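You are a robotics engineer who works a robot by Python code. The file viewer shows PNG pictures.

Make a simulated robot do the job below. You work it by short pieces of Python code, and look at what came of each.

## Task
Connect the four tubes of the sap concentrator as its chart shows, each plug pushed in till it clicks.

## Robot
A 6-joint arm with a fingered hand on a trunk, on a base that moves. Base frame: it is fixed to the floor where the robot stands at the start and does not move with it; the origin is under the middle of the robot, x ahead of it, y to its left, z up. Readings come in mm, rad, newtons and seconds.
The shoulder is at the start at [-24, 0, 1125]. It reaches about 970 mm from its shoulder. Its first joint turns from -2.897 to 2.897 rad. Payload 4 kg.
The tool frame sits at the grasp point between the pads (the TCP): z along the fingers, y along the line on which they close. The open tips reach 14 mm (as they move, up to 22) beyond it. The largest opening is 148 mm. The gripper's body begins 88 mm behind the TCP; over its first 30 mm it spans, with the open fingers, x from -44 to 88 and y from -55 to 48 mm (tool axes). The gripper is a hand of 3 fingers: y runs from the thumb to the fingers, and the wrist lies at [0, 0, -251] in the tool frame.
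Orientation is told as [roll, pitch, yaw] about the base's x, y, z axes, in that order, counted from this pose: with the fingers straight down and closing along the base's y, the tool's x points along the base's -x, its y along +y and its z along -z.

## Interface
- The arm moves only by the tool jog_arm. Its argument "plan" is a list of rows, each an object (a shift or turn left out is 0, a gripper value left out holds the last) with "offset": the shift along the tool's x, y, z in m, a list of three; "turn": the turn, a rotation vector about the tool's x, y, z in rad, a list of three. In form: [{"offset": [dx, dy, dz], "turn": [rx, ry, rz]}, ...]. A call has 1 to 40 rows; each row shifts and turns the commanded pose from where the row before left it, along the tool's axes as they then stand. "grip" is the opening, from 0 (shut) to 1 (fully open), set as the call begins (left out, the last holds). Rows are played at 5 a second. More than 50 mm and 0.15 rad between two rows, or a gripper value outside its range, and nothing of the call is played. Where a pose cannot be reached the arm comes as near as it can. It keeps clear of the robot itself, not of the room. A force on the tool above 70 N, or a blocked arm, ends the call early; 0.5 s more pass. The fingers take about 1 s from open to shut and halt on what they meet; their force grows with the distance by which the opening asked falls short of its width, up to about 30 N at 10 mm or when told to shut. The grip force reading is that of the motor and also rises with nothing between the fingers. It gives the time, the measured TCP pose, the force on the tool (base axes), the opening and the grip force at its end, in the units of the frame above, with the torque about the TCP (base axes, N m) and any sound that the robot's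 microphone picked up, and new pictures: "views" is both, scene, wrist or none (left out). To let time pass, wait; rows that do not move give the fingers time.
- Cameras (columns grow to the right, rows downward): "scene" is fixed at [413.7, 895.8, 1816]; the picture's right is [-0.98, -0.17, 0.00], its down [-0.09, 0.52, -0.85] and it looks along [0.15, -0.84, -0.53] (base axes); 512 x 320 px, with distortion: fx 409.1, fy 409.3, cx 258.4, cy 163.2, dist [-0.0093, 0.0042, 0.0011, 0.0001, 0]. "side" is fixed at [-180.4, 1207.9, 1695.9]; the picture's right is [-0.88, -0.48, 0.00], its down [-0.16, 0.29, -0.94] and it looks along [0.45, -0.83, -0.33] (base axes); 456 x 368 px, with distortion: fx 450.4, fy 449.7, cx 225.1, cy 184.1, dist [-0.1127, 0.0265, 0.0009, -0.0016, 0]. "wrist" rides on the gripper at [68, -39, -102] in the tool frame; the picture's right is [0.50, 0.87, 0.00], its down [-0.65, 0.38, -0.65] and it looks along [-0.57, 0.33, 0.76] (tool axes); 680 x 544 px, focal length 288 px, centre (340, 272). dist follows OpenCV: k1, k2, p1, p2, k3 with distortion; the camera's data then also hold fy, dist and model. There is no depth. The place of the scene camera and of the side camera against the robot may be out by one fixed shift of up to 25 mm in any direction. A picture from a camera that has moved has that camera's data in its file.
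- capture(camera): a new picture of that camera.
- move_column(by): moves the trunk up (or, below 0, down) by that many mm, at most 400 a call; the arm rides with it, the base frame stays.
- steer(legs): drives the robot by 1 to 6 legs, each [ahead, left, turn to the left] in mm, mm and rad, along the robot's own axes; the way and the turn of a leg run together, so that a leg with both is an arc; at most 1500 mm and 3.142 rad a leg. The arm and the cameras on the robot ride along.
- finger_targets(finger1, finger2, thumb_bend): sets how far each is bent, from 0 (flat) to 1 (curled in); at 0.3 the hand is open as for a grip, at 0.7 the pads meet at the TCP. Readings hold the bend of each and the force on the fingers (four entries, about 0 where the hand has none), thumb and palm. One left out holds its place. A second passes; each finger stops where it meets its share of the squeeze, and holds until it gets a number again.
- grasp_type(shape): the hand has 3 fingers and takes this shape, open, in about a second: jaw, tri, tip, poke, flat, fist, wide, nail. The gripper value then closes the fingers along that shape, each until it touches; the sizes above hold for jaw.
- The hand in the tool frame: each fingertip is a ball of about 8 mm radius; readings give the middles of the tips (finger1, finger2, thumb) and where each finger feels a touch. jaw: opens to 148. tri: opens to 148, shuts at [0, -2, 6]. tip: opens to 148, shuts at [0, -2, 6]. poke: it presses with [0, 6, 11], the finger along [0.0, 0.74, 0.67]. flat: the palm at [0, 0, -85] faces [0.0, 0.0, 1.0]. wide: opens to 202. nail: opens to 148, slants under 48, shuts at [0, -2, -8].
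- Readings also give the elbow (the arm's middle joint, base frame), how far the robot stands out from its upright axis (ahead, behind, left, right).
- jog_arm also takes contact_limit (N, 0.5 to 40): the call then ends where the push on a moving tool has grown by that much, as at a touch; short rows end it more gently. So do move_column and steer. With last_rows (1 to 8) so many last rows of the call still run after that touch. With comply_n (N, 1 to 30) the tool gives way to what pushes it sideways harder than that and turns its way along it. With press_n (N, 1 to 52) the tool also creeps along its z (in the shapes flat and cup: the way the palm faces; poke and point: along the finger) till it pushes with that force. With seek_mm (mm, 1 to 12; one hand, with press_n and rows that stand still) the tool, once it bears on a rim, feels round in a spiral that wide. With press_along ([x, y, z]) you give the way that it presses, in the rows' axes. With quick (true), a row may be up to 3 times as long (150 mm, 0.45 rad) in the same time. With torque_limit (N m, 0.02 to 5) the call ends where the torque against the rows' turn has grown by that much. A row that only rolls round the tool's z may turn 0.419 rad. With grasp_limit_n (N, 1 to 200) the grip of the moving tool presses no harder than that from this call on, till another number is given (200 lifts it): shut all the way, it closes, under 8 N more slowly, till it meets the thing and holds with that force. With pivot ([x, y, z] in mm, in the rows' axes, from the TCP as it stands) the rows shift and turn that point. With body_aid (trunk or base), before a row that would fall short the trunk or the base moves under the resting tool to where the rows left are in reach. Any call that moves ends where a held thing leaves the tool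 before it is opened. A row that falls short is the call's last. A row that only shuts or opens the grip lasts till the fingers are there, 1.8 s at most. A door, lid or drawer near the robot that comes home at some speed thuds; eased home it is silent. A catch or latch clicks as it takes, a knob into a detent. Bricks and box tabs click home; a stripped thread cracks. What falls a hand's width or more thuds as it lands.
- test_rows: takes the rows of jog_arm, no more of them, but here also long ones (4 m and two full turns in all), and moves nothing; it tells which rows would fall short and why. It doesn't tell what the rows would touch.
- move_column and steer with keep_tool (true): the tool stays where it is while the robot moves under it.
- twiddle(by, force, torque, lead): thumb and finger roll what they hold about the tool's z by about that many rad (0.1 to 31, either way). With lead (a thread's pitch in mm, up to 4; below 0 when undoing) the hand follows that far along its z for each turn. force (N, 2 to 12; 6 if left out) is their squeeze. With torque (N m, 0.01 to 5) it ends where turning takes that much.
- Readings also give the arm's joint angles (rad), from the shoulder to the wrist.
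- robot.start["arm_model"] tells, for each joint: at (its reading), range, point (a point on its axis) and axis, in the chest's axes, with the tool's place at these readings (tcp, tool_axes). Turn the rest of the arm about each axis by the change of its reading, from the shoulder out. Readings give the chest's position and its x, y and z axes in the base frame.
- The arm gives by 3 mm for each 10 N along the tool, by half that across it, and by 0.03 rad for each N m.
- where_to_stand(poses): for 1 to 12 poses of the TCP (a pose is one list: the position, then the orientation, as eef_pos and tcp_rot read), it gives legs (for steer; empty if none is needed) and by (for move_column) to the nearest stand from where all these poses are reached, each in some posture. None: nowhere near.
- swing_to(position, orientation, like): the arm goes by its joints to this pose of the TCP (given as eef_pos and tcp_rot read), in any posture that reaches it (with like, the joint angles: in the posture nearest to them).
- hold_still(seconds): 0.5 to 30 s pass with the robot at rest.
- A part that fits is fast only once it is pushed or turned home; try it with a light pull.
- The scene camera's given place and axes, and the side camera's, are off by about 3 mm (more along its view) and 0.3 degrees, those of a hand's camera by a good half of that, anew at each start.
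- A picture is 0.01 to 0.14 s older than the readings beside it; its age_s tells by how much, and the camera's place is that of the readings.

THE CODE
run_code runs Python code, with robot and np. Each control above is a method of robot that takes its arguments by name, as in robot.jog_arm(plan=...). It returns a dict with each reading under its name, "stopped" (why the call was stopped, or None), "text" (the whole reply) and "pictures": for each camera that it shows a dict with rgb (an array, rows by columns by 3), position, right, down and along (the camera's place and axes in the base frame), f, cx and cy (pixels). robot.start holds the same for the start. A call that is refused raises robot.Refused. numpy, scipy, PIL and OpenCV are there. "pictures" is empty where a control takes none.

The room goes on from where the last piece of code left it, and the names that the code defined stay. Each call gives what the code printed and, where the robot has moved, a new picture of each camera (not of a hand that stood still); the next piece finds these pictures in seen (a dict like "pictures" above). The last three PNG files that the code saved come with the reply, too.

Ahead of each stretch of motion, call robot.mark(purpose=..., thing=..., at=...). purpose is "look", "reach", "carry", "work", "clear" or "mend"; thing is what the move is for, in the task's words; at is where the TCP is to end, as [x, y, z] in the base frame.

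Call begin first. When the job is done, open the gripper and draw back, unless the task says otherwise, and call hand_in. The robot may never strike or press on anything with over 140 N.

Request:
begin()

```text
The code runs in /workdir/runs/start0.
clock: 0.0
eef_pos: [207.5, -276.3, 1349.8]
tcp_rot: [-0.001, 0.0, 0.0]
wrist_force: [-0.1, -0.8, -0.5]
moment: [0.0, 0.01, 0.01]
finger_gap: 147.9
grip_force: 0.1
shape: jaw
bend: [0.3, 0.3, 0.3]
finger forces: [0.0, 0.0, 0.0, 0.0, 0.0, 0.0]
fingertips: [[71.2, 41.2, 6.0], [-70.8, 41.0, 5.5], [0.2, -81.9, 6.5]]
joint angles: [1.028, -0.105, 0.0, 1.415, 0.115, 1.761, -2.574]
elbow: [25.2, 1.5, 1496.8]
trunk travel left (down, up): [-275.0, 42.0]
robot x, y, heading: [-0.7, 0.7, 0.0]
stands out: [290.0, 278.0, 360.0, 367.0]
chest position: [-54.9, -0.4, 1130.4]
chest axes: [[0.9912, 0.0, -0.1322], [0.0, 1.0, 0.0], [0.1322, 0.0, 0.9912]]
at 0 s; pictures: scene, wrist, side
```

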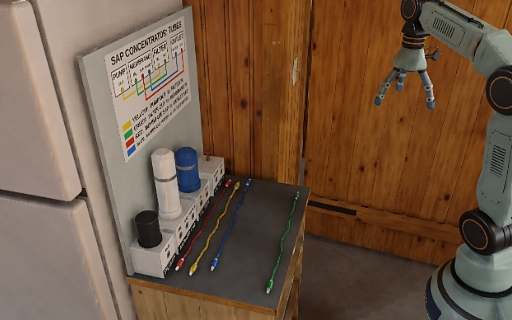

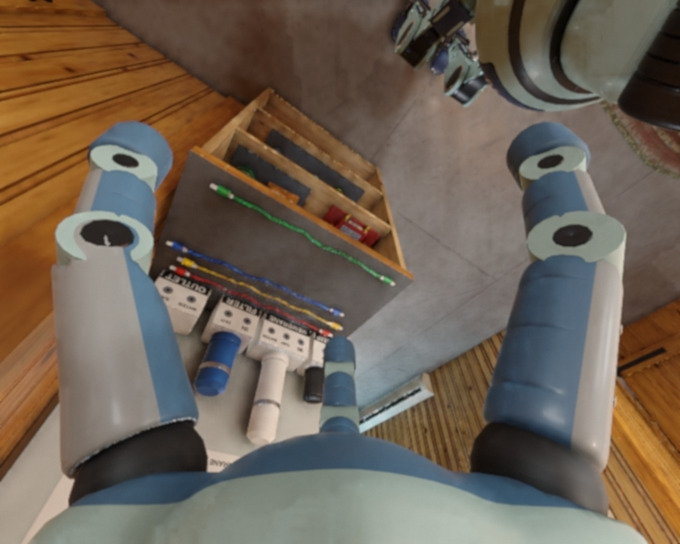

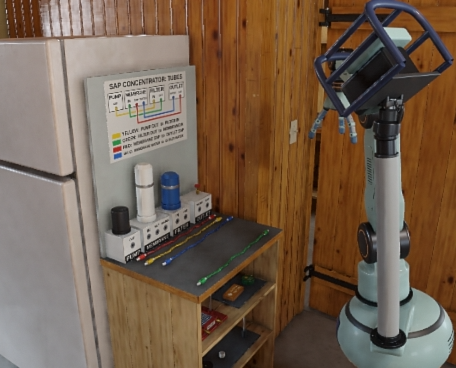

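```python
from PIL import Image
import cv2, json
print(robot.start.keys())
for k,v in robot.start['pictures'].items():
    print(k,{a:(b if a!='rgb' else b.shape) for a,b in v.items()})
print(robot.start['arm_model'])
def crop(p,box,s,name):
    im=Image.fromarray(p['rgb'] if isinstance(p,dict) else p).crop(box)
    im=im.resize((int(im.width*s),int(im.height*s)),Image.LANCZOS); im.save(name)
P=robot.start['pictures']
crop(P['scene'],(80,0,330,320),4,'a.png')
crop(P['side'],(80,60,300,320),4.5,'b.png')
crop(P['wrist'],(140,140,420,480),3.5,'c.png')
```

```text
dict_keys(['stopped', 'text', 'clock', 'eef_pos', 'tcp_rot', 'wrist_force', 'moment', 'finger_gap', 'grip_force', 'shape', 'bend', 'finger forces', 'fingertips', 'joint angles', 'elbow', 'trunk travel left (down, up)', 'robot x, y, heading', 'stands out', 'chest position', 'chest axes', 'pictures', 'arm_model'])
scene {'position': array([ 413.7,  895.8, 1816. ]), 'right': array([-0.9849, -0.1733,  0.    ]), 'down': array([-0.0912,  0.5184, -0.8502]), 'along': array([ 0.1473, -0.8374, -0.5264]), 'f': 409.1, 'cx': 258.4, 'cy': 163.2, 'fy': 409.3, 'dist': array([-0.0093,  0.0042,  0.0011,  0.0001,  0.    ]), 'model': 'radial', 'age_s': 0.082, 'rgb': (320, 512, 3)}
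wrist {'position': array([ 140.2, -316. , 1453.2]), 'right': array([-5.005e-01,  8.658e-01, -8.000e-04]), 'down': array([0.655 , 0.3792, 0.6535]), 'along': array([ 0.5661,  0.3265, -0.757 ]), 'f': 287.8, 'cx': 340.0, 'cy': 272.0, 'age_s': 0.083, 'rgb': (544, 680, 3)}
side {'position': array([-180.4, 1207.9, 1695.9]), 'right': array([-0.8793, -0.4762,  0.    ]), 'down': array([-0.1566,  0.2892, -0.9444]), 'along': array([ 0.4497, -0.8304, -0.3288]), 'f': 450.4, 'cx': 225.1, 'cy': 184.1, 'fy': 449.7, 'dist': array([-0.1127,  0.0265,  0.0009, -0.0016,  0.    ]), 'model': 'radial', 'age_s': 0.071, 'rgb': (368, 456, 3)}
{'at': [1.02817, -0.10524, 0.0, 1.41511, 0.11554, 1.76139, -2.57366], 'range': [[-2.86234, 2.86234], [-1.46608, 2.05949], [0.0, 0.0], [0.03491, 2.56563], [-2.86234, 2.86234], [-2.00713, 2.00713], [-3.00197, 3.00197]], 'point': [[30.0, 0.0, -167.5], [30.0, 0.0, 0.0], [23.9, 10.1, 111.7], [29.2, 1.3, 376.3], [79.3, -81.8, 441.6], [196.6, -276.2, 502.2], [205.8, -276.3, 432.8]], 'axis': [[0.0, 0.0, -1.0], [0.8564, 0.5164, 0.0], [0.0, 0.0, 0.0], [0.8564, 0.5164, 0.0], [0.4989, -0.8274, 0.258], [0.8353, 0.5384, 0.1114], [0.1323, -0.0003, -0.9912]], 'slides': [False, False, False, False, False, False, False], 'tcp': [229.7, -276.3, 253.8], 'tool_axes': [[-0.9912, -0.0007, -0.1323], [-0.0006, 1.0, -0.0003], [0.1323, -0.0003, -0.9912]]}
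at 0 s; pictures: a.png, b.png, c.png
```

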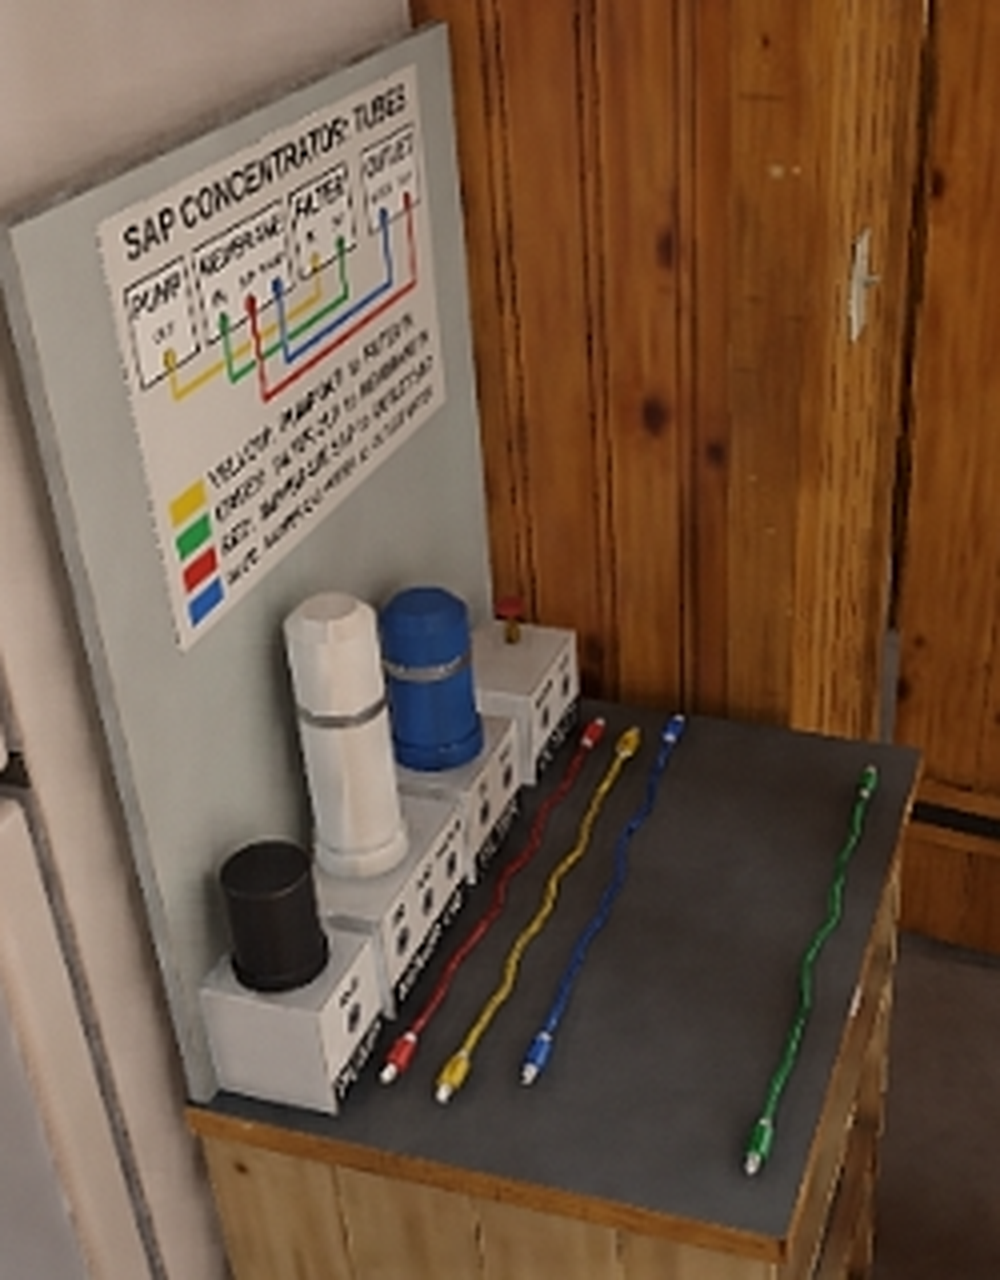

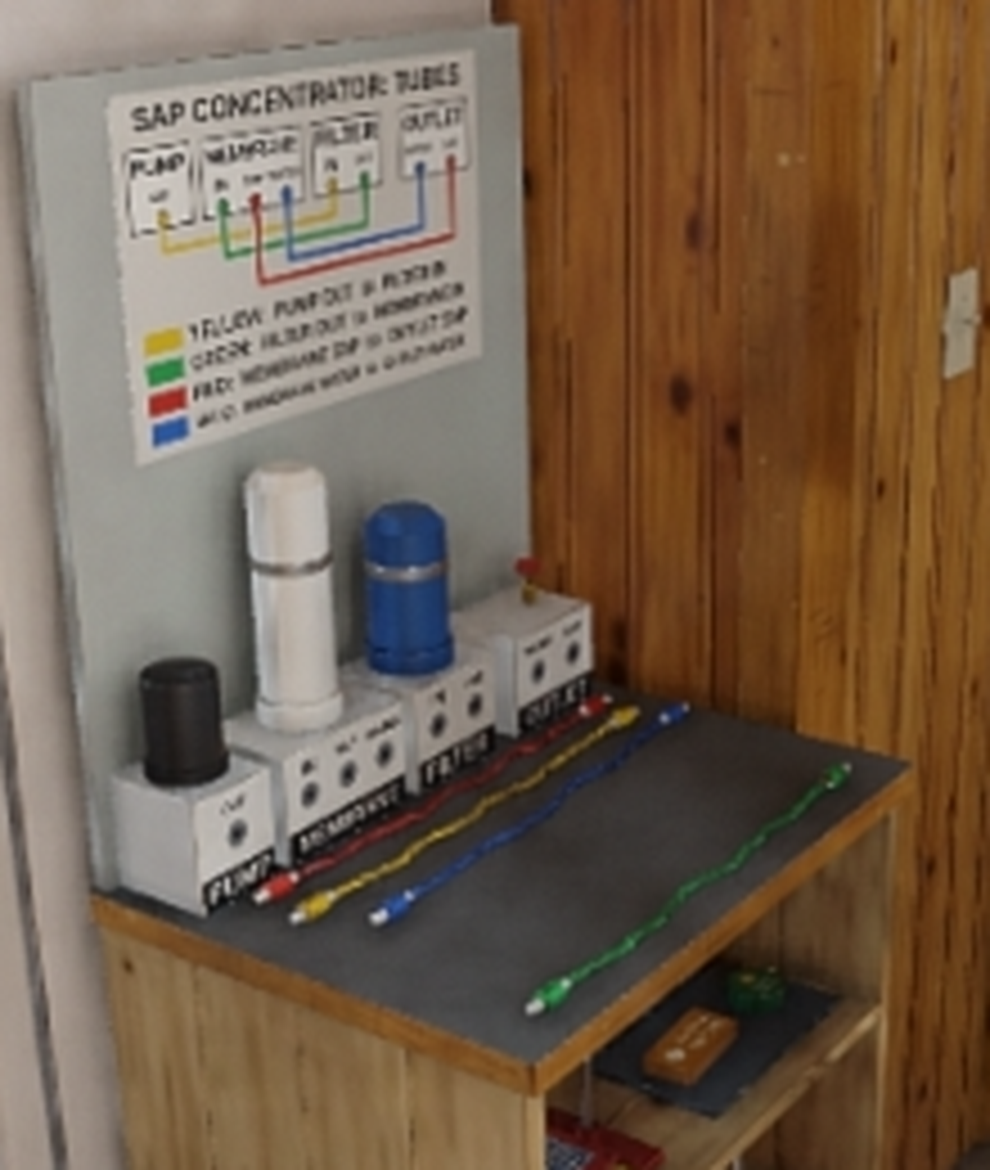

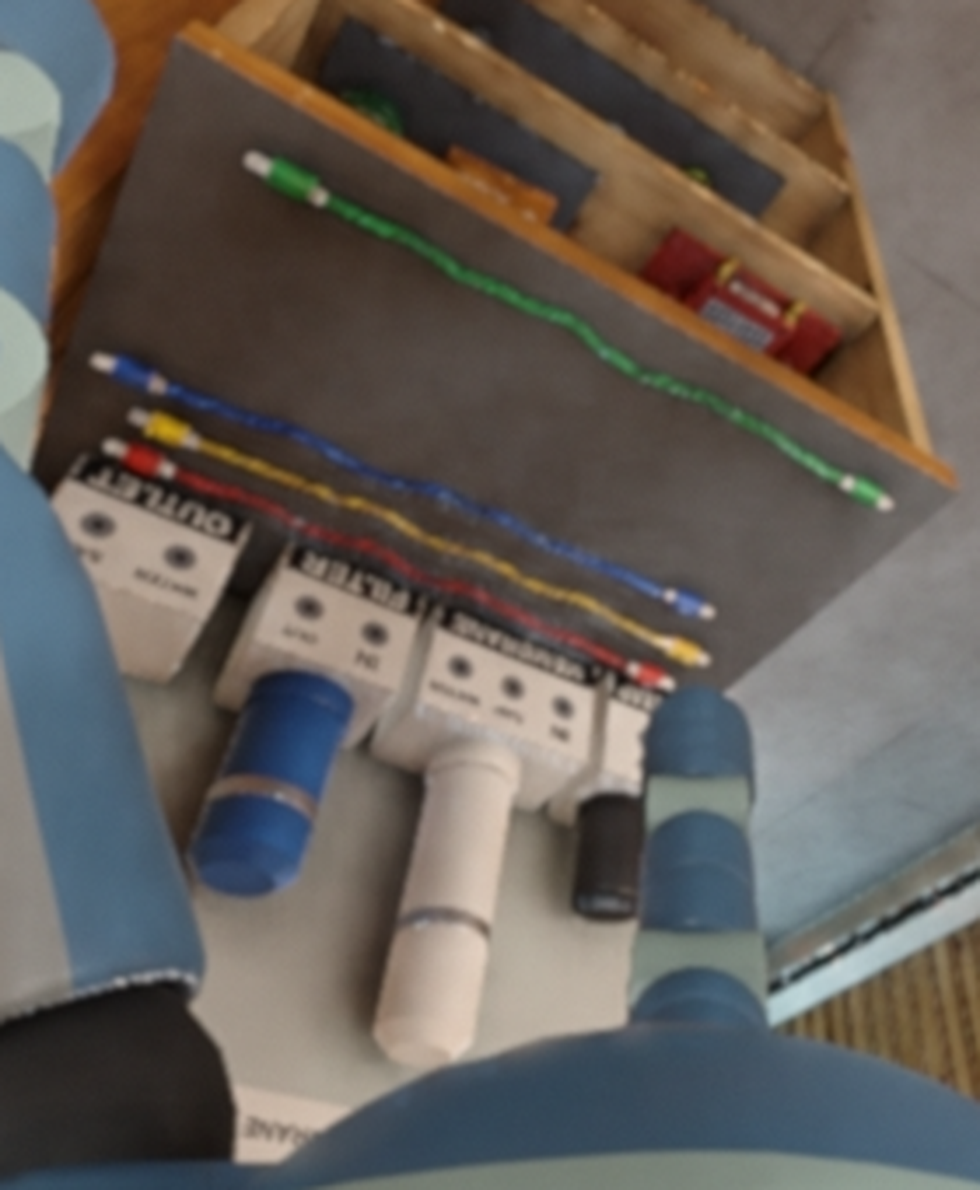

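```python
from scipy.spatial.transform import Rotation as Rot
from scipy.optimize import least_squares
np.set_printoptions(precision=1,suppress=True,linewidth=160)
def ray(p,uv):
    u,v=uv
    if 'dist' in p:
        K=np.array([[p['f'],0,p['cx']],[0,p.get('fy',p['f']),p['cy']],[0,0,1]])
        x,y=cv2.undistortPoints(np.array([[[u,v]]],float),K,np.array(p['dist'],float))[0,0]
    else: x,y=(u-p['cx'])/p['f'],(v-p['cy'])/p['f']
    d=x*np.array(p['right'])+y*np.array(p['down'])+np.array(p['along'])
    return np.array(p['position'],float),d/np.linalg.norm(d)
def proj(p,X):
    X=np.atleast_2d(np.array(X,float))-p['position']
    c=np.stack([X@p['right'],X@p['down'],X@p['along']],1)
    K=np.array([[p['f'],0,p['cx']],[0,p.get('fy',p['f']),p['cy']],[0,0,1]])
    return cv2.projectPoints(c,np.zeros(3),np.zeros(3),K,np.array(p.get('dist',np.zeros(5)),float))[0][:,0]
def tri(obs):
    A=np.zeros((3,3));b=np.zeros(3);rs=[]
    for p,uv in obs:
        o,d=ray(p,uv);M=np.eye(3)-np.outer(d,d);A+=M;b+=M@o;rs.append((o,M))
    X=np.linalg.solve(A,b)
    return X,np.array([np.linalg.norm(M@(X-o)) for o,M in rs])
def onplane(p,uv,z,ax=2):
    o,d=ray(p,uv);return o+d*(z-o[ax])/d[ax]
sc=lambda u,v:(P['scene'],(80+u/4-.5,v/4-.5))
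sd=lambda u,v:(P['side'],(80+u/4.5-.5,60+v/4.5-.5))
wr=lambda u,v:(P['wrist'],(140+u/3.5-.5,140+v/3.5-.5))
pts={
'pump':[sc(354,1018),sd(237,831)],
'min':[sc(403,941),sd(310,793),wr(563,707)],
'msap':[sc(428,902),sd(348,773),wr(512,687)],
'mwat':[sc(451,865),sd(385,754),wr(460,667)],
'fin':[sc(485,812),sd(438,723),wr(375,633)],
'fout':[sc(507,773),sd(475,705),wr(309,607)],
'owat':[sc(545,714),sd(538,670),wr(180,557)],
'osap':[sc(565,683),sd(572,652),wr(97,524)],
'gL':[sc(760,1140),sd(551,994),wr(868,493)],
'gR':[sc(868,780),sd(834,777),wr(291,179)],
'bL':[sc(538,1053),sd(396,906),wr(688,603)],
'bR':[sc(674,729),sd(672,714),wr(130,371)],
'yL':[sc(454,1072),sd(315,906),wr(686,651)],
'yR':[sc(628,742),sd(622,717),wr(168,429)],
'rL':[sc(400,1055),sd(279,887),wr(651,675)],
'rR':[sc(592,733),sd(593,706),wr(142,459)],
'cornFL':[sc(787,1242),sd(537,1066),wr(955,487)],
'cornFR':[sc(920,750),sd(912,763),wr(181,38)],
'cornBL':[sc(188,1105),sd(92,893)],
'boardTL':[sc(12,230),sd(33,82)],
'boardTR':[sc(447,25),sd(518,27)],
'whitetop':[sc(332,605),sd(287,470),wr(425,1050)],
'bluetop':[sc(427,600),sd(405,510),wr(240,875)],
'blacktop':[sc(267,868),sd(180,672)],
'valve':[sc(510,605),sd(527,566)],
}
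for k,o in pts.items():
    X,e=tri(o);print(k,X,e, tri(o[:2])[0])
```

```text
pump [837.6  54.2 936.8] [0.3 0.3] [837.6  54.2 936.8]
min [840.1 -50.7 924.2] [4.  3.5 1.6] [830.4 -35.  935.8]
msap [ 835.9 -100.6  924. ] [4.2 3.6 1.7] [826.  -83.8 935.8]
mwat [ 831.2 -149.6  924.5] [3.7 2.8 1.6] [ 822.8 -134.8  934.3]
fin [ 823.7 -225.3  926.2] [4.  4.2 1.6] [ 813.7 -205.8  938.9]
fout [ 818.9 -281.2  926.8] [2.3 3.  1. ] [ 813.3 -269.3  934.4]
owat [ 809.2 -380.6  928.6] [2.3 3.2 1.2] [ 803.  -366.1  937.1]
osap [ 804.8 -440.   927.7] [2.7 3.6 1.3] [ 797.7 -422.9  937.3]
gL [530.4  60.9 875. ] [3.9 0.9 3.2] [526.1  69.1 881.3]
gR [ 494.6 -396.2  877.9] [3.8 2.1 3. ] [ 490.9 -385.2  883.5]
bL [714.7   3.7 874.1] [3.  1.6 1.8] [709.7  12.3 880.8]
bR [ 697.7 -455.5  875.5] [4.  3.3 1.9] [ 690.7 -436.4  885.9]
yL [773.9  34.7 873.4] [2.8 2.1 1.3] [768.3  43.6 880.8]
yR [ 737.5 -422.1  876.9] [3.2 2.7 1.5] [ 731.4 -406.8  885.5]
rL [821.   23.9 873.2] [2.7 1.9 1.2] [815.1  32.8 880.6]
rR [ 777.6 -433.1  876.3] [3.6 2.8 1.8] [ 770.3 -415.9  885.8]
cornFL [501.6 129.9 856.8] [6.6 2.5 4.7] [494.7 143.1 868.4]
cornFR [ 447.6 -473.5  868.6] [4.  1.3 2.9] [ 444.2 -461.1  874.7]
cornBL [962.4 100.7 868.5] [1. 1.] [962.4 100.7 868.5]
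boardTL [ 940.5  101.9 1546.4] [0.1 0.1] [ 940.5  101.9 1546.4]
boardTR [ 883.2 -479.7 1546. ] [0.5 0.5] [ 883.2 -479.7 1546. ]
whitetop [ 885.1 -103.9 1198.2] [2.6 3.8 3.3] [ 878.7  -93.  1205.2]
bluetop [ 871.  -257.  1119.6] [3.8 6.1 3.1] [ 858.4 -232.5 1132.9]
blacktop [ 891.    46.7 1066.4] [0.6 0.6] [ 891.    46.7 1066.4]
valve [ 848.6 -422.8 1021.2] [1. 1.] [ 848.6 -422.8 1021.2]
at 0 s; pictures: none, as the robot has not moved
```

```python
crop(P['scene'],(350,0,470,130),8,'a.png')
crop(P['side'],(280,0,456,368),3.2,'b.png')
crop(P['scene'],(270,0,512,320),3.5,'c.png')
R0=np.diag([-1.,1,-1])
def Rof(rpy): return Rot.from_euler('xyz',rpy).as_matrix()@R0
def rpyof(R): return Rot.from_matrix(R@R0.T).as_euler('xyz')
st=robot.start
tips=np.array(st['fingertips'])@Rof(st['tcp_rot']).T+st['eef_pos']
print(tips, (proj(P['scene'],tips)+.5-[350,0])*8, (proj(P['side'],tips)+.5-[280,0])*3.2)
```

```text
[[ 136.3 -235.1 1343.8]
 [ 278.3 -235.3 1344.3]
 [ 207.3 -358.2 1343.4]] [[598.7 858.9]
 [187.2 828.8]
 [354.7 718.8]] [[225.8 459.5]
 [ 93.4 442.9]
 [189.  428.9]]
at 0 s; pictures: a.png, b.png, c.png
```

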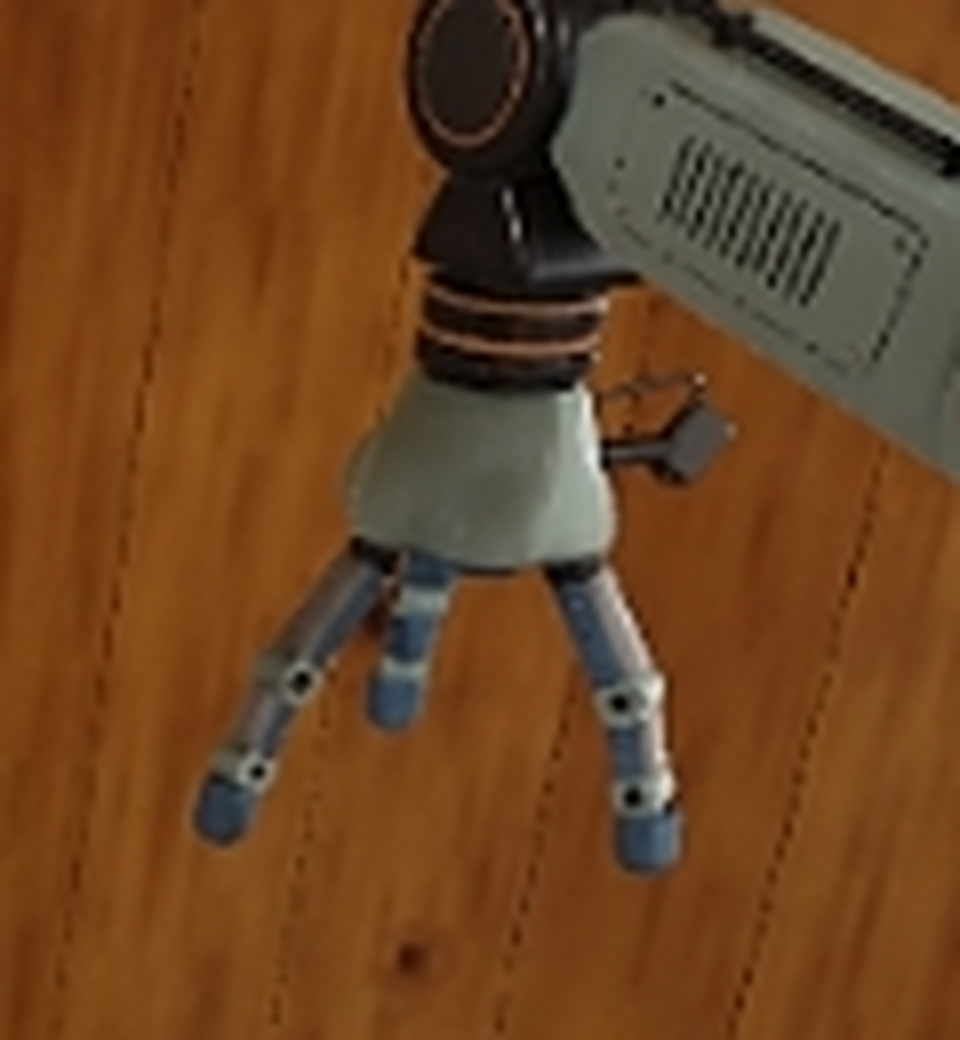

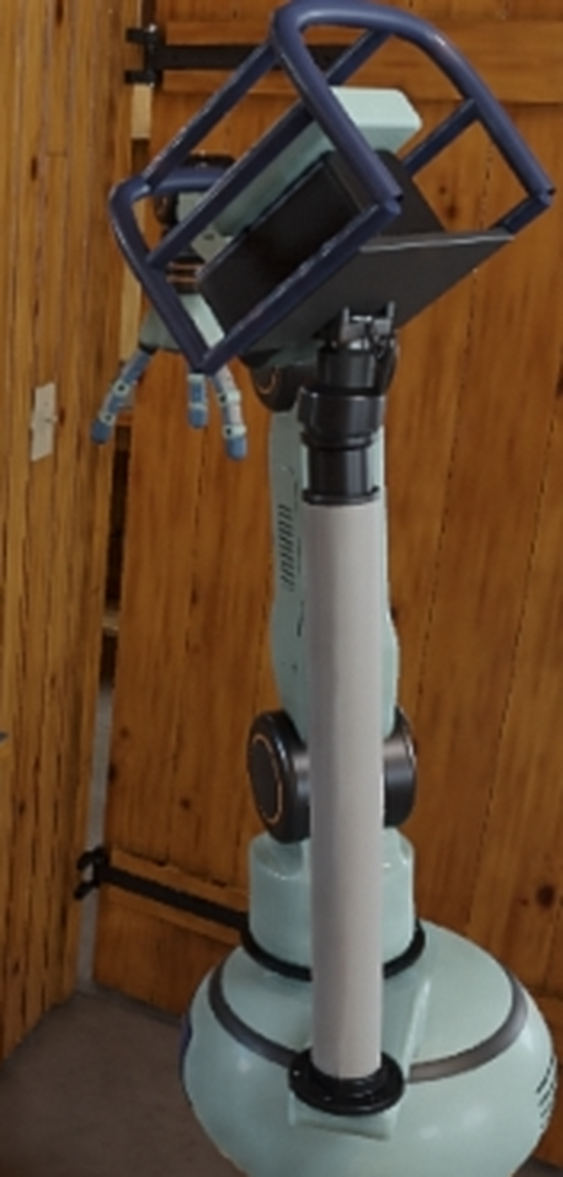

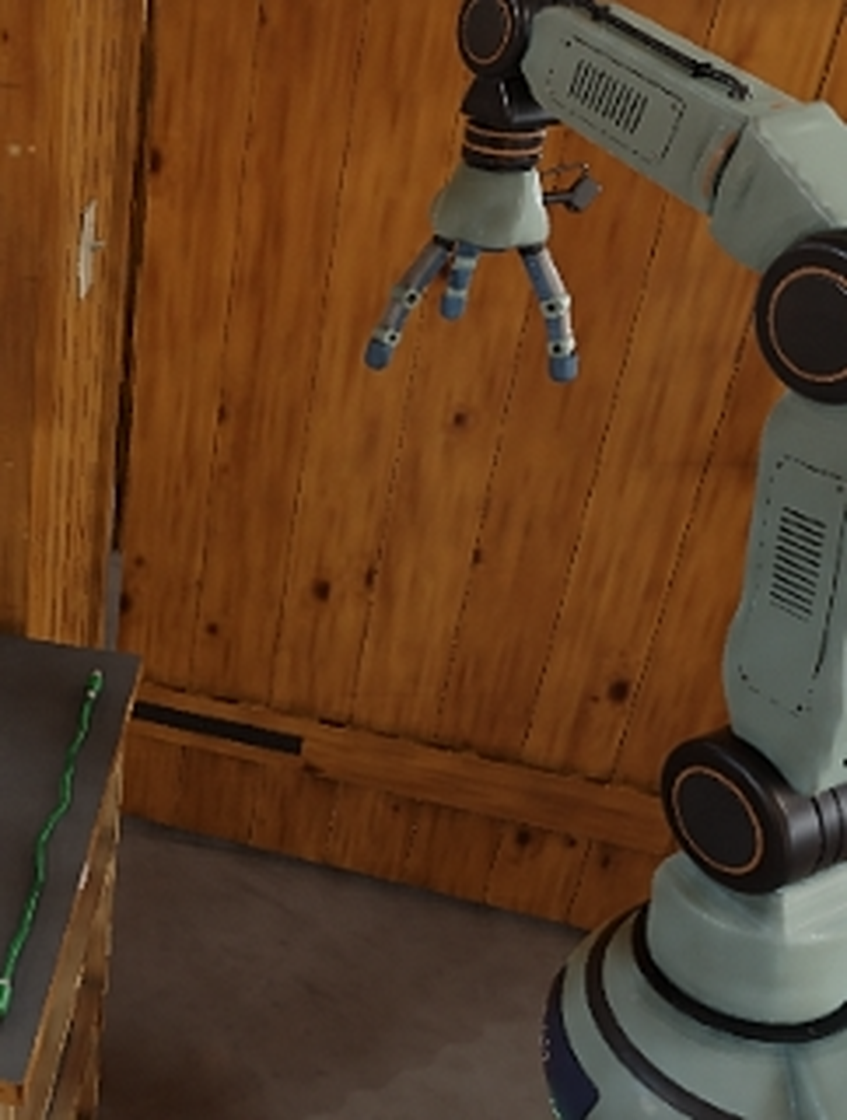

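```python
import copy
known=[(tips[0],'scene',(350+647/8-.5,843/8-.5)),(tips[1],'scene',(350+222/8-.5,815/8-.5)),(tips[2],'scene',(350+393/8-.5,705/8-.5)),
(tips[0],'side',(280+235/3.2-.5,449/3.2-.5)),(tips[1],'side',(280+101/3.2-.5,434/3.2-.5)),(tips[2],'side',(280+198/3.2-.5,419/3.2-.5))]
def adj(p,s,r):
    q=dict(p);M=Rot.from_rotvec(r).as_matrix()
    q['position']=p['position']+s
    for k in('right','down','along'):q[k]=M@p[k]
    return q
name={id(P[k]):k for k in P}
use=[k for k in pts if len(pts[k])==3 and k not in('whitetop','bluetop')]
def cams(x):
    return {'scene':adj(P['scene'],x[:3]+x[3:6],x[6:9]),'side':adj(P['side'],x[:3]+x[9:12],x[12:15]),'wrist':adj(P['wrist'],x[15:18],x[18:21])}
def res(x):
    C=cams(x);r=[]
    for X,c,uv in known:r+=list((proj(C[c],X)[0]-uv)/.5)
    for k in use:
        o=[(C[name[id(p)]],uv) for p,uv in pts[k]];X,_=tri(o)
        for p,uv in o:r+=list((proj(p,X)[0]-uv)/.5)
    r+=list(x[:3]/15)+list(x[3:6]/3)+list(x[6:9]/.004)+list(x[9:12]/3)+list(x[12:15]/.004)+list(x[15:18]/1.5)+list(x[18:21]/.003)
    return np.array(r)
s=least_squares(res,np.zeros(21),x_scale=[1]*6+[.001]*3+[1]*3+[.001]*3+[1]*3+[.001]*3);xc=s.x
print(np.round(xc*np.array([1]*6+[1000]*3+[1]*3+[1000]*3+[1]*3+[1000]*3),1),np.std(s.fun))
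C=cams(xc);W={}
for k,o in pts.items():
    W[k],e=tri([(C[name[id(p)]],uv) for p,uv in o]);print(k,W[k],e)
print('door',onplane(C['scene'],(270+130/3.5,820/3.5),0),onplane(C['scene'],(270+580/3.5,925/3.5),0))
print('wall',onplane(C['side'],(280+2/3.2,1065/3.2),0),onplane(C['side'],(280+75/3.2,990/3.2),0))
print('switch',tri([(C['scene'],(270+90/3.5,248/3.5)),(C['side'],(280+42/3.2,420/3.2))]))
print('wall wrist',[onplane(C['wrist'],uv,0) for uv in[(225,95),(100,22),(240,103)]])
```

```text
[10.3 -4.2 -9.7 -0.9 -0.3  0.7 -0.2 -0.3  2.4  1.3  0.2 -1.1  1.2 -1.  -1.9  0.4  0.1 -0.3  0.2  0.5  0.9] 0.3816291923549744
pump [851.9  44.9 922.5] [0.6 0.6]
min [847.  -48.5 918.7] [0.9 0.7 0.3]
msap [843.2 -98.7 918. ] [1.1 0.6 0.5]
mwat [ 839.  -148.1  918.1] [0.7 0.2 0.8]
fin [ 832.1 -224.5  919.1] [1.2 1.3 0.5]
fout [ 827.9 -281.   919.1] [1.4 0.9 0.6]
owat [ 819.1 -381.8  919.9] [0.7 0.5 0.5]
osap [ 815.2 -442.1  918.4] [0.5 0.7 0.3]
gL [537.2  63.6 869.8] [1.2 0.8 0.6]
gR [ 504.2 -398.7  867.3] [2.1 2.  0.2]
bL [721.6   6.  868.7] [1.  0.7 0.4]
bR [ 708.3 -458.5  865.2] [1.1 1.  0.5]
yL [780.4  37.2 868.4] [1.1 0.6 0.6]
yR [ 747.8 -424.3  867.2] [0.3 0.3 0.2]
rL [827.4  26.3 868.3] [0.9 0.7 0.4]
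rR [ 787.9 -435.3  866.8] [0.9 0.1 0.9]
cornFL [508.1 132.6 852.2] [1.5 1.1 0.6]
cornFR [ 457.5 -478.   856.6] [0.7 0.8 0.6]
cornBL [977.   92.2 854.4] [0.4 0.4]
boardTL [ 959.5   86.9 1533.9] [0.3 0.3]
boardTR [ 903.5 -504.6 1532.8] [0.1 0.1]
whitetop [ 891.9 -101.4 1192.6] [2.2 1.3 1. ]
bluetop [ 879.5 -256.1 1112.9] [1.7 2.2 0.9]
blacktop [ 906.2   36.3 1052.1] [0.2 0.2]
valve [ 866.3 -441.2 1003.8] [0.8 0.8]
door [  466.5 -1168.3    -0. ] [ -314.4 -1035.8     0. ]
wall [ 577.8 -864.2    0. ] [  537.1 -1150.9     0. ]
switch (array([ 568.6, -869.2, 1201.7]), array([1.1, 1.1]))
wall wrist [array([ 595.7, -632. ,    0. ]), array([  595.4, -1110.5,     0. ]), array([ 592.8, -566.1,    0. ])]
at 0 s; pictures: none, as the robot has not moved
```

```python
am=st['arm_model'];JI=[0,1,3,4,5,6]
q0=np.array(am['at'])[JI];RG=np.array(am['range'])[JI];PT=np.array(am['point'])[JI];AX=np.array(am['axis'])[JI];AX/=np.linalg.norm(AX,axis=1)[:,None]
Tc0=np.array(am['tcp']);Rc0=np.array(am['tool_axes']).T
U_,_,V_=np.linalg.svd(Rc0);Rc0=U_@V_
def rv(a,t):
    K=np.array([[0,-a[2],a[1]],[a[2],0,-a[0]],[-a[1],a[0],0]]);return np.eye(3)+np.sin(t)*K+(1-np.cos(t))*K@K
def fk(q,ch):
    R=ch[1].copy();t=ch[0].copy();ps=[];axs=[]
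    for i in range(6):
        ps.append(R@PT[i]+t);axs.append(R@AX[i])
        M=rv(AX[i],q[i]-q0[i]);t=t+R@(PT[i]-M@PT[i]);R=R@M
    return R@Tc0+t,R@Rc0,np.array(ps),np.array(axs)
def chest(r):
    M=np.array(r['chest axes']).T;u,_,v=np.linalg.svd(M);return np.array(r['chest position']),u@v
def ik(p,R,ch,q,n=60):
    q=q.copy()
    for _ in range(n):
        t,Rt,ps,axs=fk(q,ch)
        e=np.r_[(p-t)/300,Rot.from_matrix(R@Rt.T).as_rotvec()]
        if np.linalg.norm(e)<2e-4:break
        J=np.vstack([np.cross(axs,t-ps).T/300,axs.T])
        d=J.T@np.linalg.solve(J@J.T+1e-4*np.eye(6),e);q+=d*min(1,.4/np.abs(d).max())
    return q,np.linalg.norm(e)
print(fk(q0,chest(st))[:3])
Z=np.array([0,0,1.])
def hand(az,th,top):
    # plug points along azimuth az; hand leans back by th; finger 'top' rides on the plug
    f=np.array([np.cos(az),np.sin(az),0]);z=f*np.sin(th)-Z*np.cos(th);y=-f*np.cos(th)-Z*np.sin(th)
    R=np.stack([np.cross(y,z),y,z],1)
    return R@rv(Z,{'t':0,'f1':-2*np.pi/3,'f2':2*np.pi/3}[top])
for top,d in(('t',[0,-1,0]),('f1',[.866,.5,0]),('f2',[-.866,.5,0])):print(top,np.round(hand(0,0,top)@d,2)*10)
AZ=np.radians(-4.3);D=np.radians
ch0=chest(st)
def allsol(p,R,ch):
    out=[]
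    for j5,j6 in((0,1),(1.5,1),(-1.5,1),(0,-1),(1.5,-1),(-1.5,-1)):
        q,e=ik(p,R,ch,np.array([0,.6,1.,j5,j6,0]))
        q[3:]=(q[3:]+np.pi)%(2*np.pi)-np.pi
        if e<1e-3 and not any(np.allclose(q,o,atol=.03) for o in out):out.append(q)
    return out
np.set_printoptions(precision=2)
for dz in(0,-200):
  ch=(ch0[0]+[130,-190,dz],ch0[1]);print('dz',dz)
  for k,az in(('bL',90),('rL',55),('gL',85),('pump',-4),('mwat',-4),('fin',-4),('osap',-4),('bR',-90),('rR',-60),('gR',-90)):
    print(k,allsol(W[k],hand(D(az),D(50),'f1'),ch))
print('corner',onplane(C['scene'],(280,182),590,0),onplane(C['scene'],(287,2),590,0),onplane(C['side'],(80+795/4.5,60+720/4.5),590,0))
```

```text
(array([ 206.3, -276.7, 1351.6]), array([[-1., -0.,  0.],
       [-0.,  1., -0.],
       [-0., -0., -1.]]), array([[ -47.3,   -0.4,  960.4],
       [ -25.2,   -0.4, 1126.4],
       [  23.8,    0.9, 1499.5],
       [  82.1,  -82.2, 1557.6],
       [ 206.4, -276.6, 1602.2],
       [ 206.3, -276.7, 1532.2]]))
t [10.  0.  0.]
f1 [10. -0.  0.]
f2 [10.  0.  0.]
dz 0
bL [array([-0.01,  0.98,  1.27,  1.05,  1.08, -1.21]), array([-0.01,  0.98,  1.27, -2.09, -1.08,  1.93])]
rL [array([-0.1 ,  0.98,  1.28,  1.44,  0.62, -1.02]), array([-0.1 ,  0.98,  1.28, -1.7 , -0.62,  2.12])]
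gL [array([-0.15,  0.68,  2.08,  1.58,  0.82, -1.77]), array([-0.15,  0.68,  2.08, -1.56, -0.82,  1.38])]
pump [array([-0.42,  0.88,  1.35, -1.64,  0.4 ,  2.98]), array([-0.42,  0.88,  1.35,  1.5 , -0.4 , -0.16])]
mwat [array([-0.1 ,  0.74,  1.64,  0.53, -0.28,  0.63]), array([-0.1 ,  0.74,  1.64, -2.61,  0.28, -2.51])]
fin [array([ 0.04,  0.73,  1.68,  0.08, -0.27,  0.99]), array([ 0.04,  0.73,  1.68, -3.06,  0.27, -2.15])]
osap [array([ 0.43,  0.8 ,  1.53,  2.04,  0.35, -1.21]), array([ 0.43,  0.8 ,  1.53, -1.1 , -0.35,  1.93])]
bR [array([ 0.12,  0.97,  1.32, -1.12,  0.98, -3.  ]), array([ 0.12,  0.97,  1.32,  2.02, -0.98,  0.14])]
rR [array([ 0.13,  0.94,  1.4 , -1.49,  0.64, -3.05]), array([ 0.13,  0.94,  1.4 ,  1.65, -0.64,  0.09])]
gR [array([ 0.04,  0.67,  2.15, -1.45,  0.88, -2.35]), array([ 0.04,  0.67,  2.15,  1.7 , -0.88,  0.79])]
dz -200
bL [array([-0.01,  0.67,  1.27,  0.94,  1.25, -0.91]), array([-0.01,  0.67,  1.27, -2.21, -1.25,  2.23])]
rL [array([-0.1 ,  0.66,  1.28,  1.05,  0.72, -0.52]), array([-0.1 ,  0.66,  1.28, -2.1 , -0.72,  2.62])]
gL [array([-0.16,  0.22,  2.07,  1.19,  0.91, -1.15]), array([-0.16,  0.22,  2.07, -1.96, -0.91,  1.99])]
pump [array([-0.44,  0.6 ,  1.25, -0.92,  0.54,  2.19]), array([-0.44,  0.6 ,  1.25,  2.23, -0.54, -0.96])]
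mwat [array([-0.11,  0.42,  1.56, -0.73,  0.22,  1.87]), array([-0.11,  0.42,  1.56,  2.41, -0.22, -1.28])]
fin [array([ 0.04,  0.4 ,  1.59, -0.13,  0.14,  1.2 ]), array([ 0.04,  0.4 ,  1.59,  3.01, -0.14, -1.94])]
osap [array([ 0.45,  0.5 ,  1.44,  0.98,  0.39, -0.09]), array([ 0.45,  0.5 ,  1.44, -2.17, -0.39,  3.05])]
bR [array([ 0.13,  0.65,  1.32, -0.96,  1.15,  2.96]), array([ 0.13,  0.65,  1.32,  2.18, -1.15, -0.18])]
rR [array([ 0.14,  0.6 ,  1.4 , -1.1 ,  0.73,  2.72]), array([ 0.14,  0.6 ,  1.39,  2.05, -0.73, -0.42])]
gR [array([ 0.04,  0.18,  2.14, -1.1 ,  1.02, -2.93]), array([ 0.04,  0.18,  2.14,  2.04, -1.02,  0.21])]
corner [ 590.   -580.85  795.33] [ 590.   -613.56 1535.06] [ 590.   -501.12  864.09]
at 0 s; pictures: none, as the robot has not moved
```

```python
robot.mark(purpose="reach",thing="blue tube's left plug",at=[337,-466,1350])
r=robot.steer(legs=[[130,-190,0]])
print(r['text'])
```

```text
clock: 2.6
eef_pos: [336.9, -466.8, 1350.5]
tcp_rot: [-0.001, 0.0, 0.0]
wrist_force: [0.4, 0.2, 0.2]
moment: [0.02, 0.04, 0.03]
finger_gap: 147.9
grip_force: 0.1
shape: jaw
bend: [0.3, 0.3, 0.3]
finger forces: [0.0, 0.0, 0.0, 0.0, 0.1, 0.0]
fingertips: [[71.2, 41.2, 6.0], [-70.8, 41.0, 5.5], [0.2, -81.9, 6.5]]
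joint angles: [1.028, -0.105, 0.0, 1.415, 0.115, 1.761, -2.574]
elbow: [152.4, -189.2, 1498.5]
trunk travel left (down, up): [-275.0, 42.0]
robot x, y, heading: [130.4, -190.1, 0.001]
stands out: [290.0, 278.0, 359.0, 368.0]
chest position: [75.9, -190.8, 1129.5]
chest axes: [[0.9912, 0.0001, -0.1324], [-0.0001, 1.0, 0.0003], [0.1324, -0.0003, 0.9912]]
at 3 s; pictures: scene, wrist, side
```

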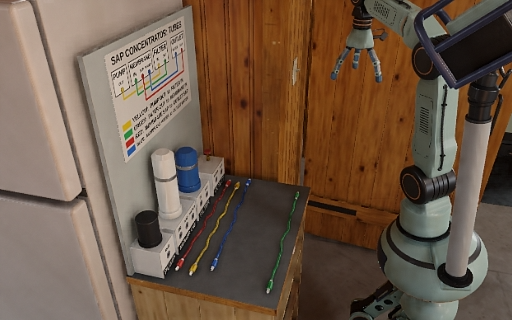

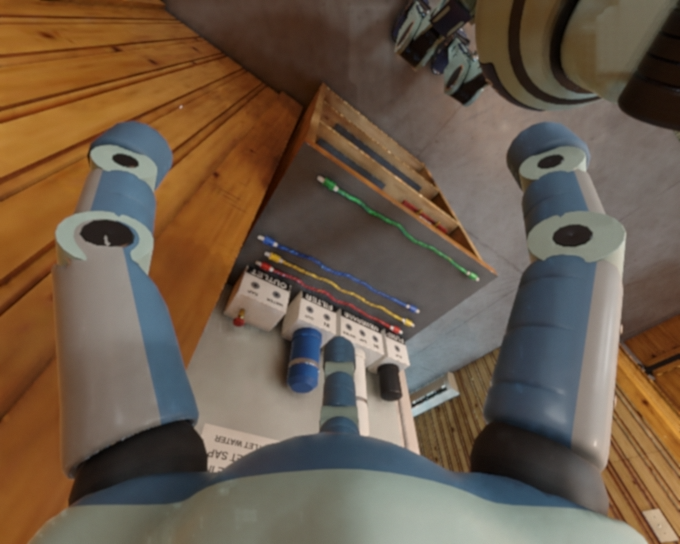

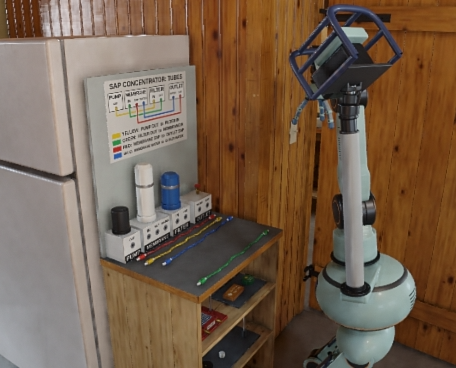

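```python
P1=dict(seen)
crop(P1['wrist'],(130,60,430,460),3,'a.png')
w1=adj(P1['wrist'],xc[15:18],xc[18:21])
for k in W: print(k,(proj(w1,W[k])[0]+.5-[130,60])*3)
```

```text
pump [805.49 870.28]
min [734.7  837.77]
msap [695.31 819.91]
mwat [655.18 801.84]
fin [589.57 772.83]
fout [537.62 749.91]
owat [438.09 705.62]
osap [373.44 676.29]
gL [1028.42  651.13]
gR [596.01 372.37]
bL [846.64 747.54]
bR [412.63 542.25]
yL [833.78 789.92]
yR [433.4  593.36]
rL [798.11 810.72]
rR [404.64 619.22]
cornFL [1099.04  646.14]
cornFR [524.58 248.28]
cornBL [764.5  885.38]
boardTL [ 904.67 1847.44]
boardTR [-293.03 1997.75]
whitetop [ 677.87 1135.2 ]
bluetop [516.74 982.54]
blacktop [ 784.28 1009.92]
valve [329.46 789.01]
at 3 s; pictures: a.png
```

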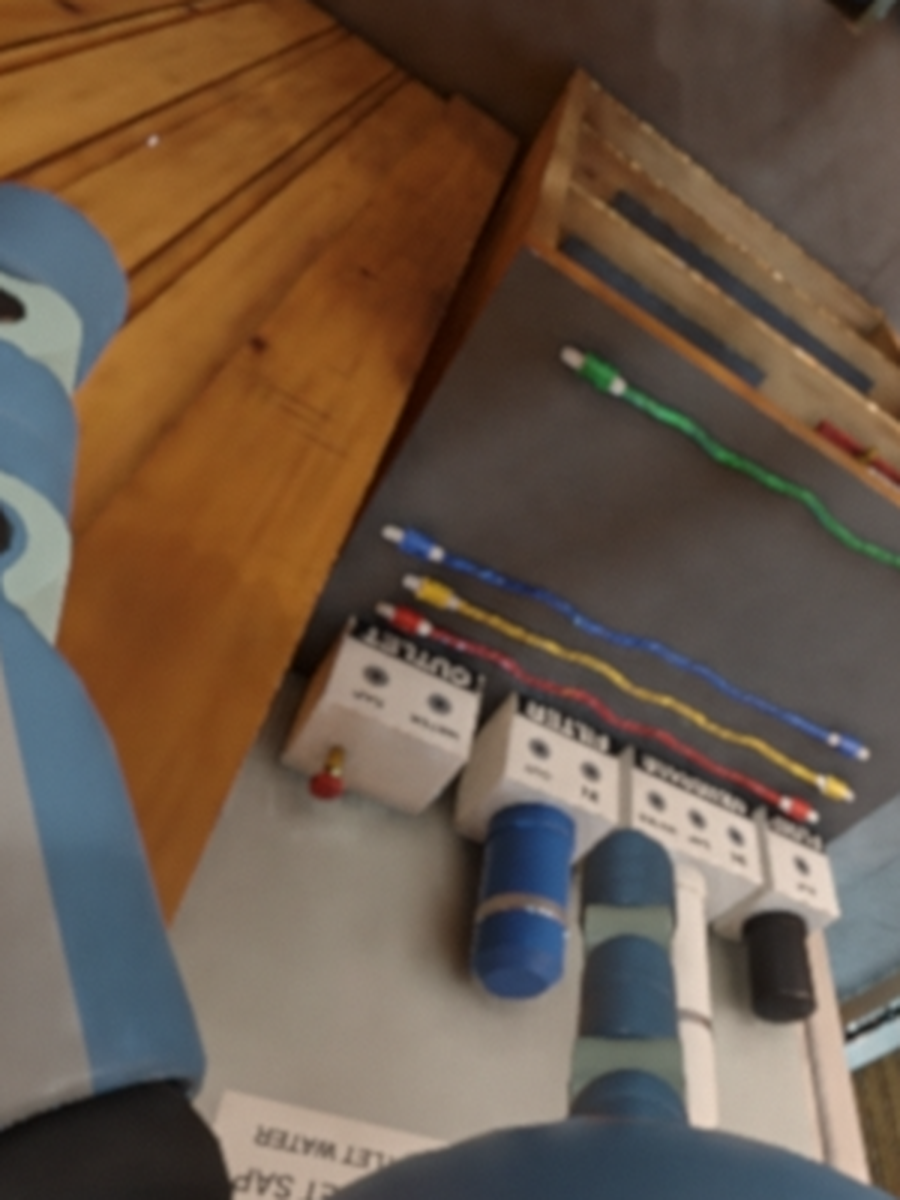

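```python
g=lambda u,v:(130+u/3-.5,60+v/3-.5)
print('corner floor',onplane(w1,g(520,138),0))
for uv in[(420,380),(350,520),(300,650),(240,770),(175,920)]:print(onplane(w1,g(*uv),590,0))
print('outlet box top',tri([(w1,g(335,700)),(C['scene'],(80+575/4,632/4)),(C['side'],(80+590/4.5,60+603/4.5))]))
print('pump box top',tri([(w1,g(838,915)),(C['scene'],(80+322/4,1000/4)),(C['side'],(80+187/4.5,60+797/4.5))]))
print('pump box bot',tri([(C['scene'],(80+336/4,1110/4)),(C['side'],(80+205/4.5,60+915/4.5))]))
def state(r):
    return np.array(r['eef_pos'],float),Rof(r['tcp_rot']),np.array(r['joint angles'])[JI],chest(r)
def rows_from(poses,p,R):
    rows=[]
    for pn,Rn in poses:
        rows.append({'offset':list(map(float,R.T@(pn-p)/1000)),'turn':list(map(float,Rot.from_matrix(R.T@Rn).as_rotvec()))});p,R=pn,Rn
    return rows
from scipy.interpolate import CubicSpline,PchipInterpolator
from scipy.spatial.transform import RotationSpline
def path(way,v=36.,w=.11,ease=True):
    # smooth path through way=[(p,R),...]; at most v mm and w rad a row
    d=[max(np.linalg.norm(b[0]-a[0])/v,Rot.from_matrix(a[1].T@b[1]).magnitude()/w,1e-3) for a,b in zip(way,way[1:])]
    s=np.r_[0,np.cumsum(d)];ps=PchipInterpolator(s,np.array([a[0] for a in way]))
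    Rs=RotationSpline(s,Rot.from_matrix(np.array([a[1] for a in way])))
    u=np.linspace(0,s[-1],400);pp=ps(u);RR=Rs(u)
    c=np.r_[0,np.cumsum(np.maximum(np.linalg.norm(np.diff(pp,axis=0),axis=1)/v,(RR[:-1].inv()*RR[1:]).magnitude()/w)+1e-9)]
    n=int(np.ceil(c[-1]))+(2 if ease else 0)
    wt=np.ones(n)
    if ease and n>=4: wt[0]=wt[-1]=.35;wt[1]=min(wt[1],.75);wt[-2]=min(wt[-2],.7)
    t=np.interp(np.cumsum(wt)/wt.sum()*c[-1],c,u)
    return [(ps(x),Rs(x).as_matrix()) for x in t]
def qtrace(poses,r):
    p,R,q,ch=state(r);out=[]
    for pn,Rn in poses:
        q,e=ik(pn,Rn,ch,q);out.append(np.r_[q,e])
    return np.array(out)
p,R,q,ch=state(r)
Rg=hand(D(88),D(40),'f1')
tg=W['bL']+[0,-60,110]
ps=path([(p,R),(np.array([480,-260,1180.]),(Rot.from_matrix(R)*Rot.from_rotvec(Rot.from_matrix(R.T@Rg).as_rotvec()*.5)).as_matrix()),(tg,Rg)])
print(len(ps));print(qtrace(ps,r)[::2])
print(robot.test_rows(plan=rows_from(ps,p,R))['text'])
```

```text
corner floor [ 590.72 -511.47    0.  ]
[ 590.   -504.12  832.86]
[ 590.   -508.56 1028.11]
[ 590.   -504.97 1139.7 ]
[ 590.   -507.58 1216.29]
[ 590.   -506.91 1285.28]
outlet box top (array([ 806.25, -465.42,  964.03]), array([1.8 , 0.6 , 1.38]))
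pump box top (array([858.34,  82.03, 965.88]), array([5.12, 4.91, 6.08]))
pump box bot (array([859.91,  80.38, 856.86]), array([0.15, 0.15]))
21
[[ 1.   -0.12  1.44  0.11  1.75 -2.53  0.  ]
 [ 0.85 -0.14  1.56  0.12  1.72 -2.28  0.  ]
 [ 0.7  -0.13  1.66  0.17  1.66 -2.01  0.  ]
 [ 0.56 -0.09  1.73  0.24  1.59 -1.77  0.  ]
 [ 0.44 -0.01  1.77  0.32  1.5  -1.58  0.  ]
 [ 0.34  0.08  1.78  0.41  1.4  -1.42  0.  ]
 [ 0.25  0.2   1.75  0.5   1.3  -1.3   0.  ]
 [ 0.17  0.33  1.68  0.59  1.22 -1.2   0.  ]
 [ 0.11  0.48  1.58  0.68  1.16 -1.11  0.  ]
 [ 0.06  0.64  1.43  0.77  1.12 -1.02  0.  ]
 [ 0.04  0.72  1.34  0.81  1.11 -0.96  0.  ]]
every row is in reach
fingertips at the last pose, as now bent (base frame): [[723.0, 14.0, 1027.0], [791.0, -82.0, 948.0], [649.0, -77.0, 948.0]]
at 3 s; pictures: scene, wrist, side
```

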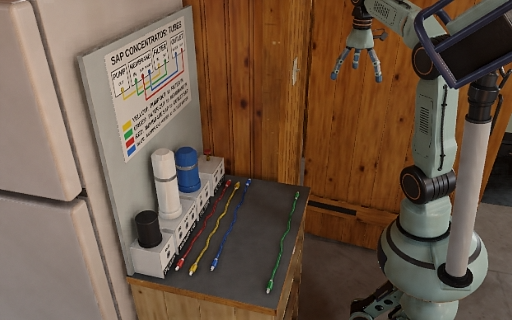

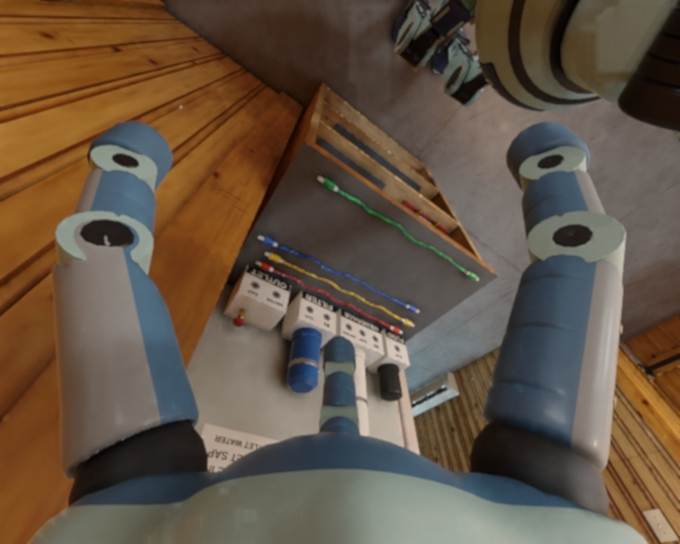

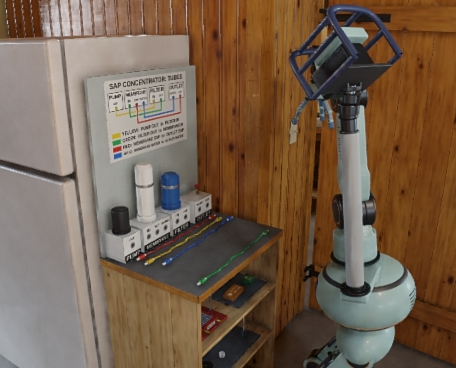

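```python
LOG=[]
def brief(r):
    return {k:r[k] for k in('stopped','eef_pos','tcp_rot','wrist_force','moment','finger_gap','grip_force','bend','finger forces','fingertips','joint angles') if k in r}
def run(poses,**kw):
    global r
    p,R,q,ch=state(r)
    r=robot.jog_arm(plan=rows_from(poses,p,R),**kw);LOG.append(r);return r
Rg=hand(D(88),D(42),'f1')
tg=W['bL']+[0,-35,65]
ps=path([(p,R),(np.array([490,-250,1160.]),(Rot.from_matrix(R)*Rot.from_rotvec(Rot.from_matrix(R.T@Rg).as_rotvec()*.5)).as_matrix()),(tg,Rg)])
robot.mark(purpose="reach",thing="blue tube's left plug",at=list(map(float,tg)))
r=run(ps,grip=.24)
print(r['text'])
```

```text
clock: 7.6
eef_pos: [721.2, -26.5, 934.0]
tcp_rot: [0.422, 0.621, -0.942]
wrist_force: [-0.2, -1.1, 0.1]
moment: [-0.01, -0.03, 0.02]
finger_gap: 34.4
grip_force: 0.0
shape: jaw
bend: [0.6, 0.6, 0.61]
finger forces: [0.1, 0.0, 0.1, 0.0, 0.0, 0.0]
fingertips: [[22.2, 13.4, 5.0], [-22.0, 13.1, 4.9], [-0.2, -24.8, 6.8]]
joint angles: [0.009, 0.803, 0.0, 1.347, 0.881, 1.056, -1.033]
elbow: [425.9, -190.4, 1313.9]
joints allow a turn about the tool's z of: [4.014, -1.92]
trunk travel left (down, up): [-275.0, 42.0]
robot x, y, heading: [130.5, -190.2, 0.001]
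stands out: [651.0, 278.0, 360.0, 260.0]
chest position: [75.8, -190.6, 1129.5]
chest axes: [[0.9912, 0.0, -0.1322], [0.0, 1.0, 0.0], [0.1322, 0.0, 0.9912]]
at 8 s; pictures: scene, wrist, side
```

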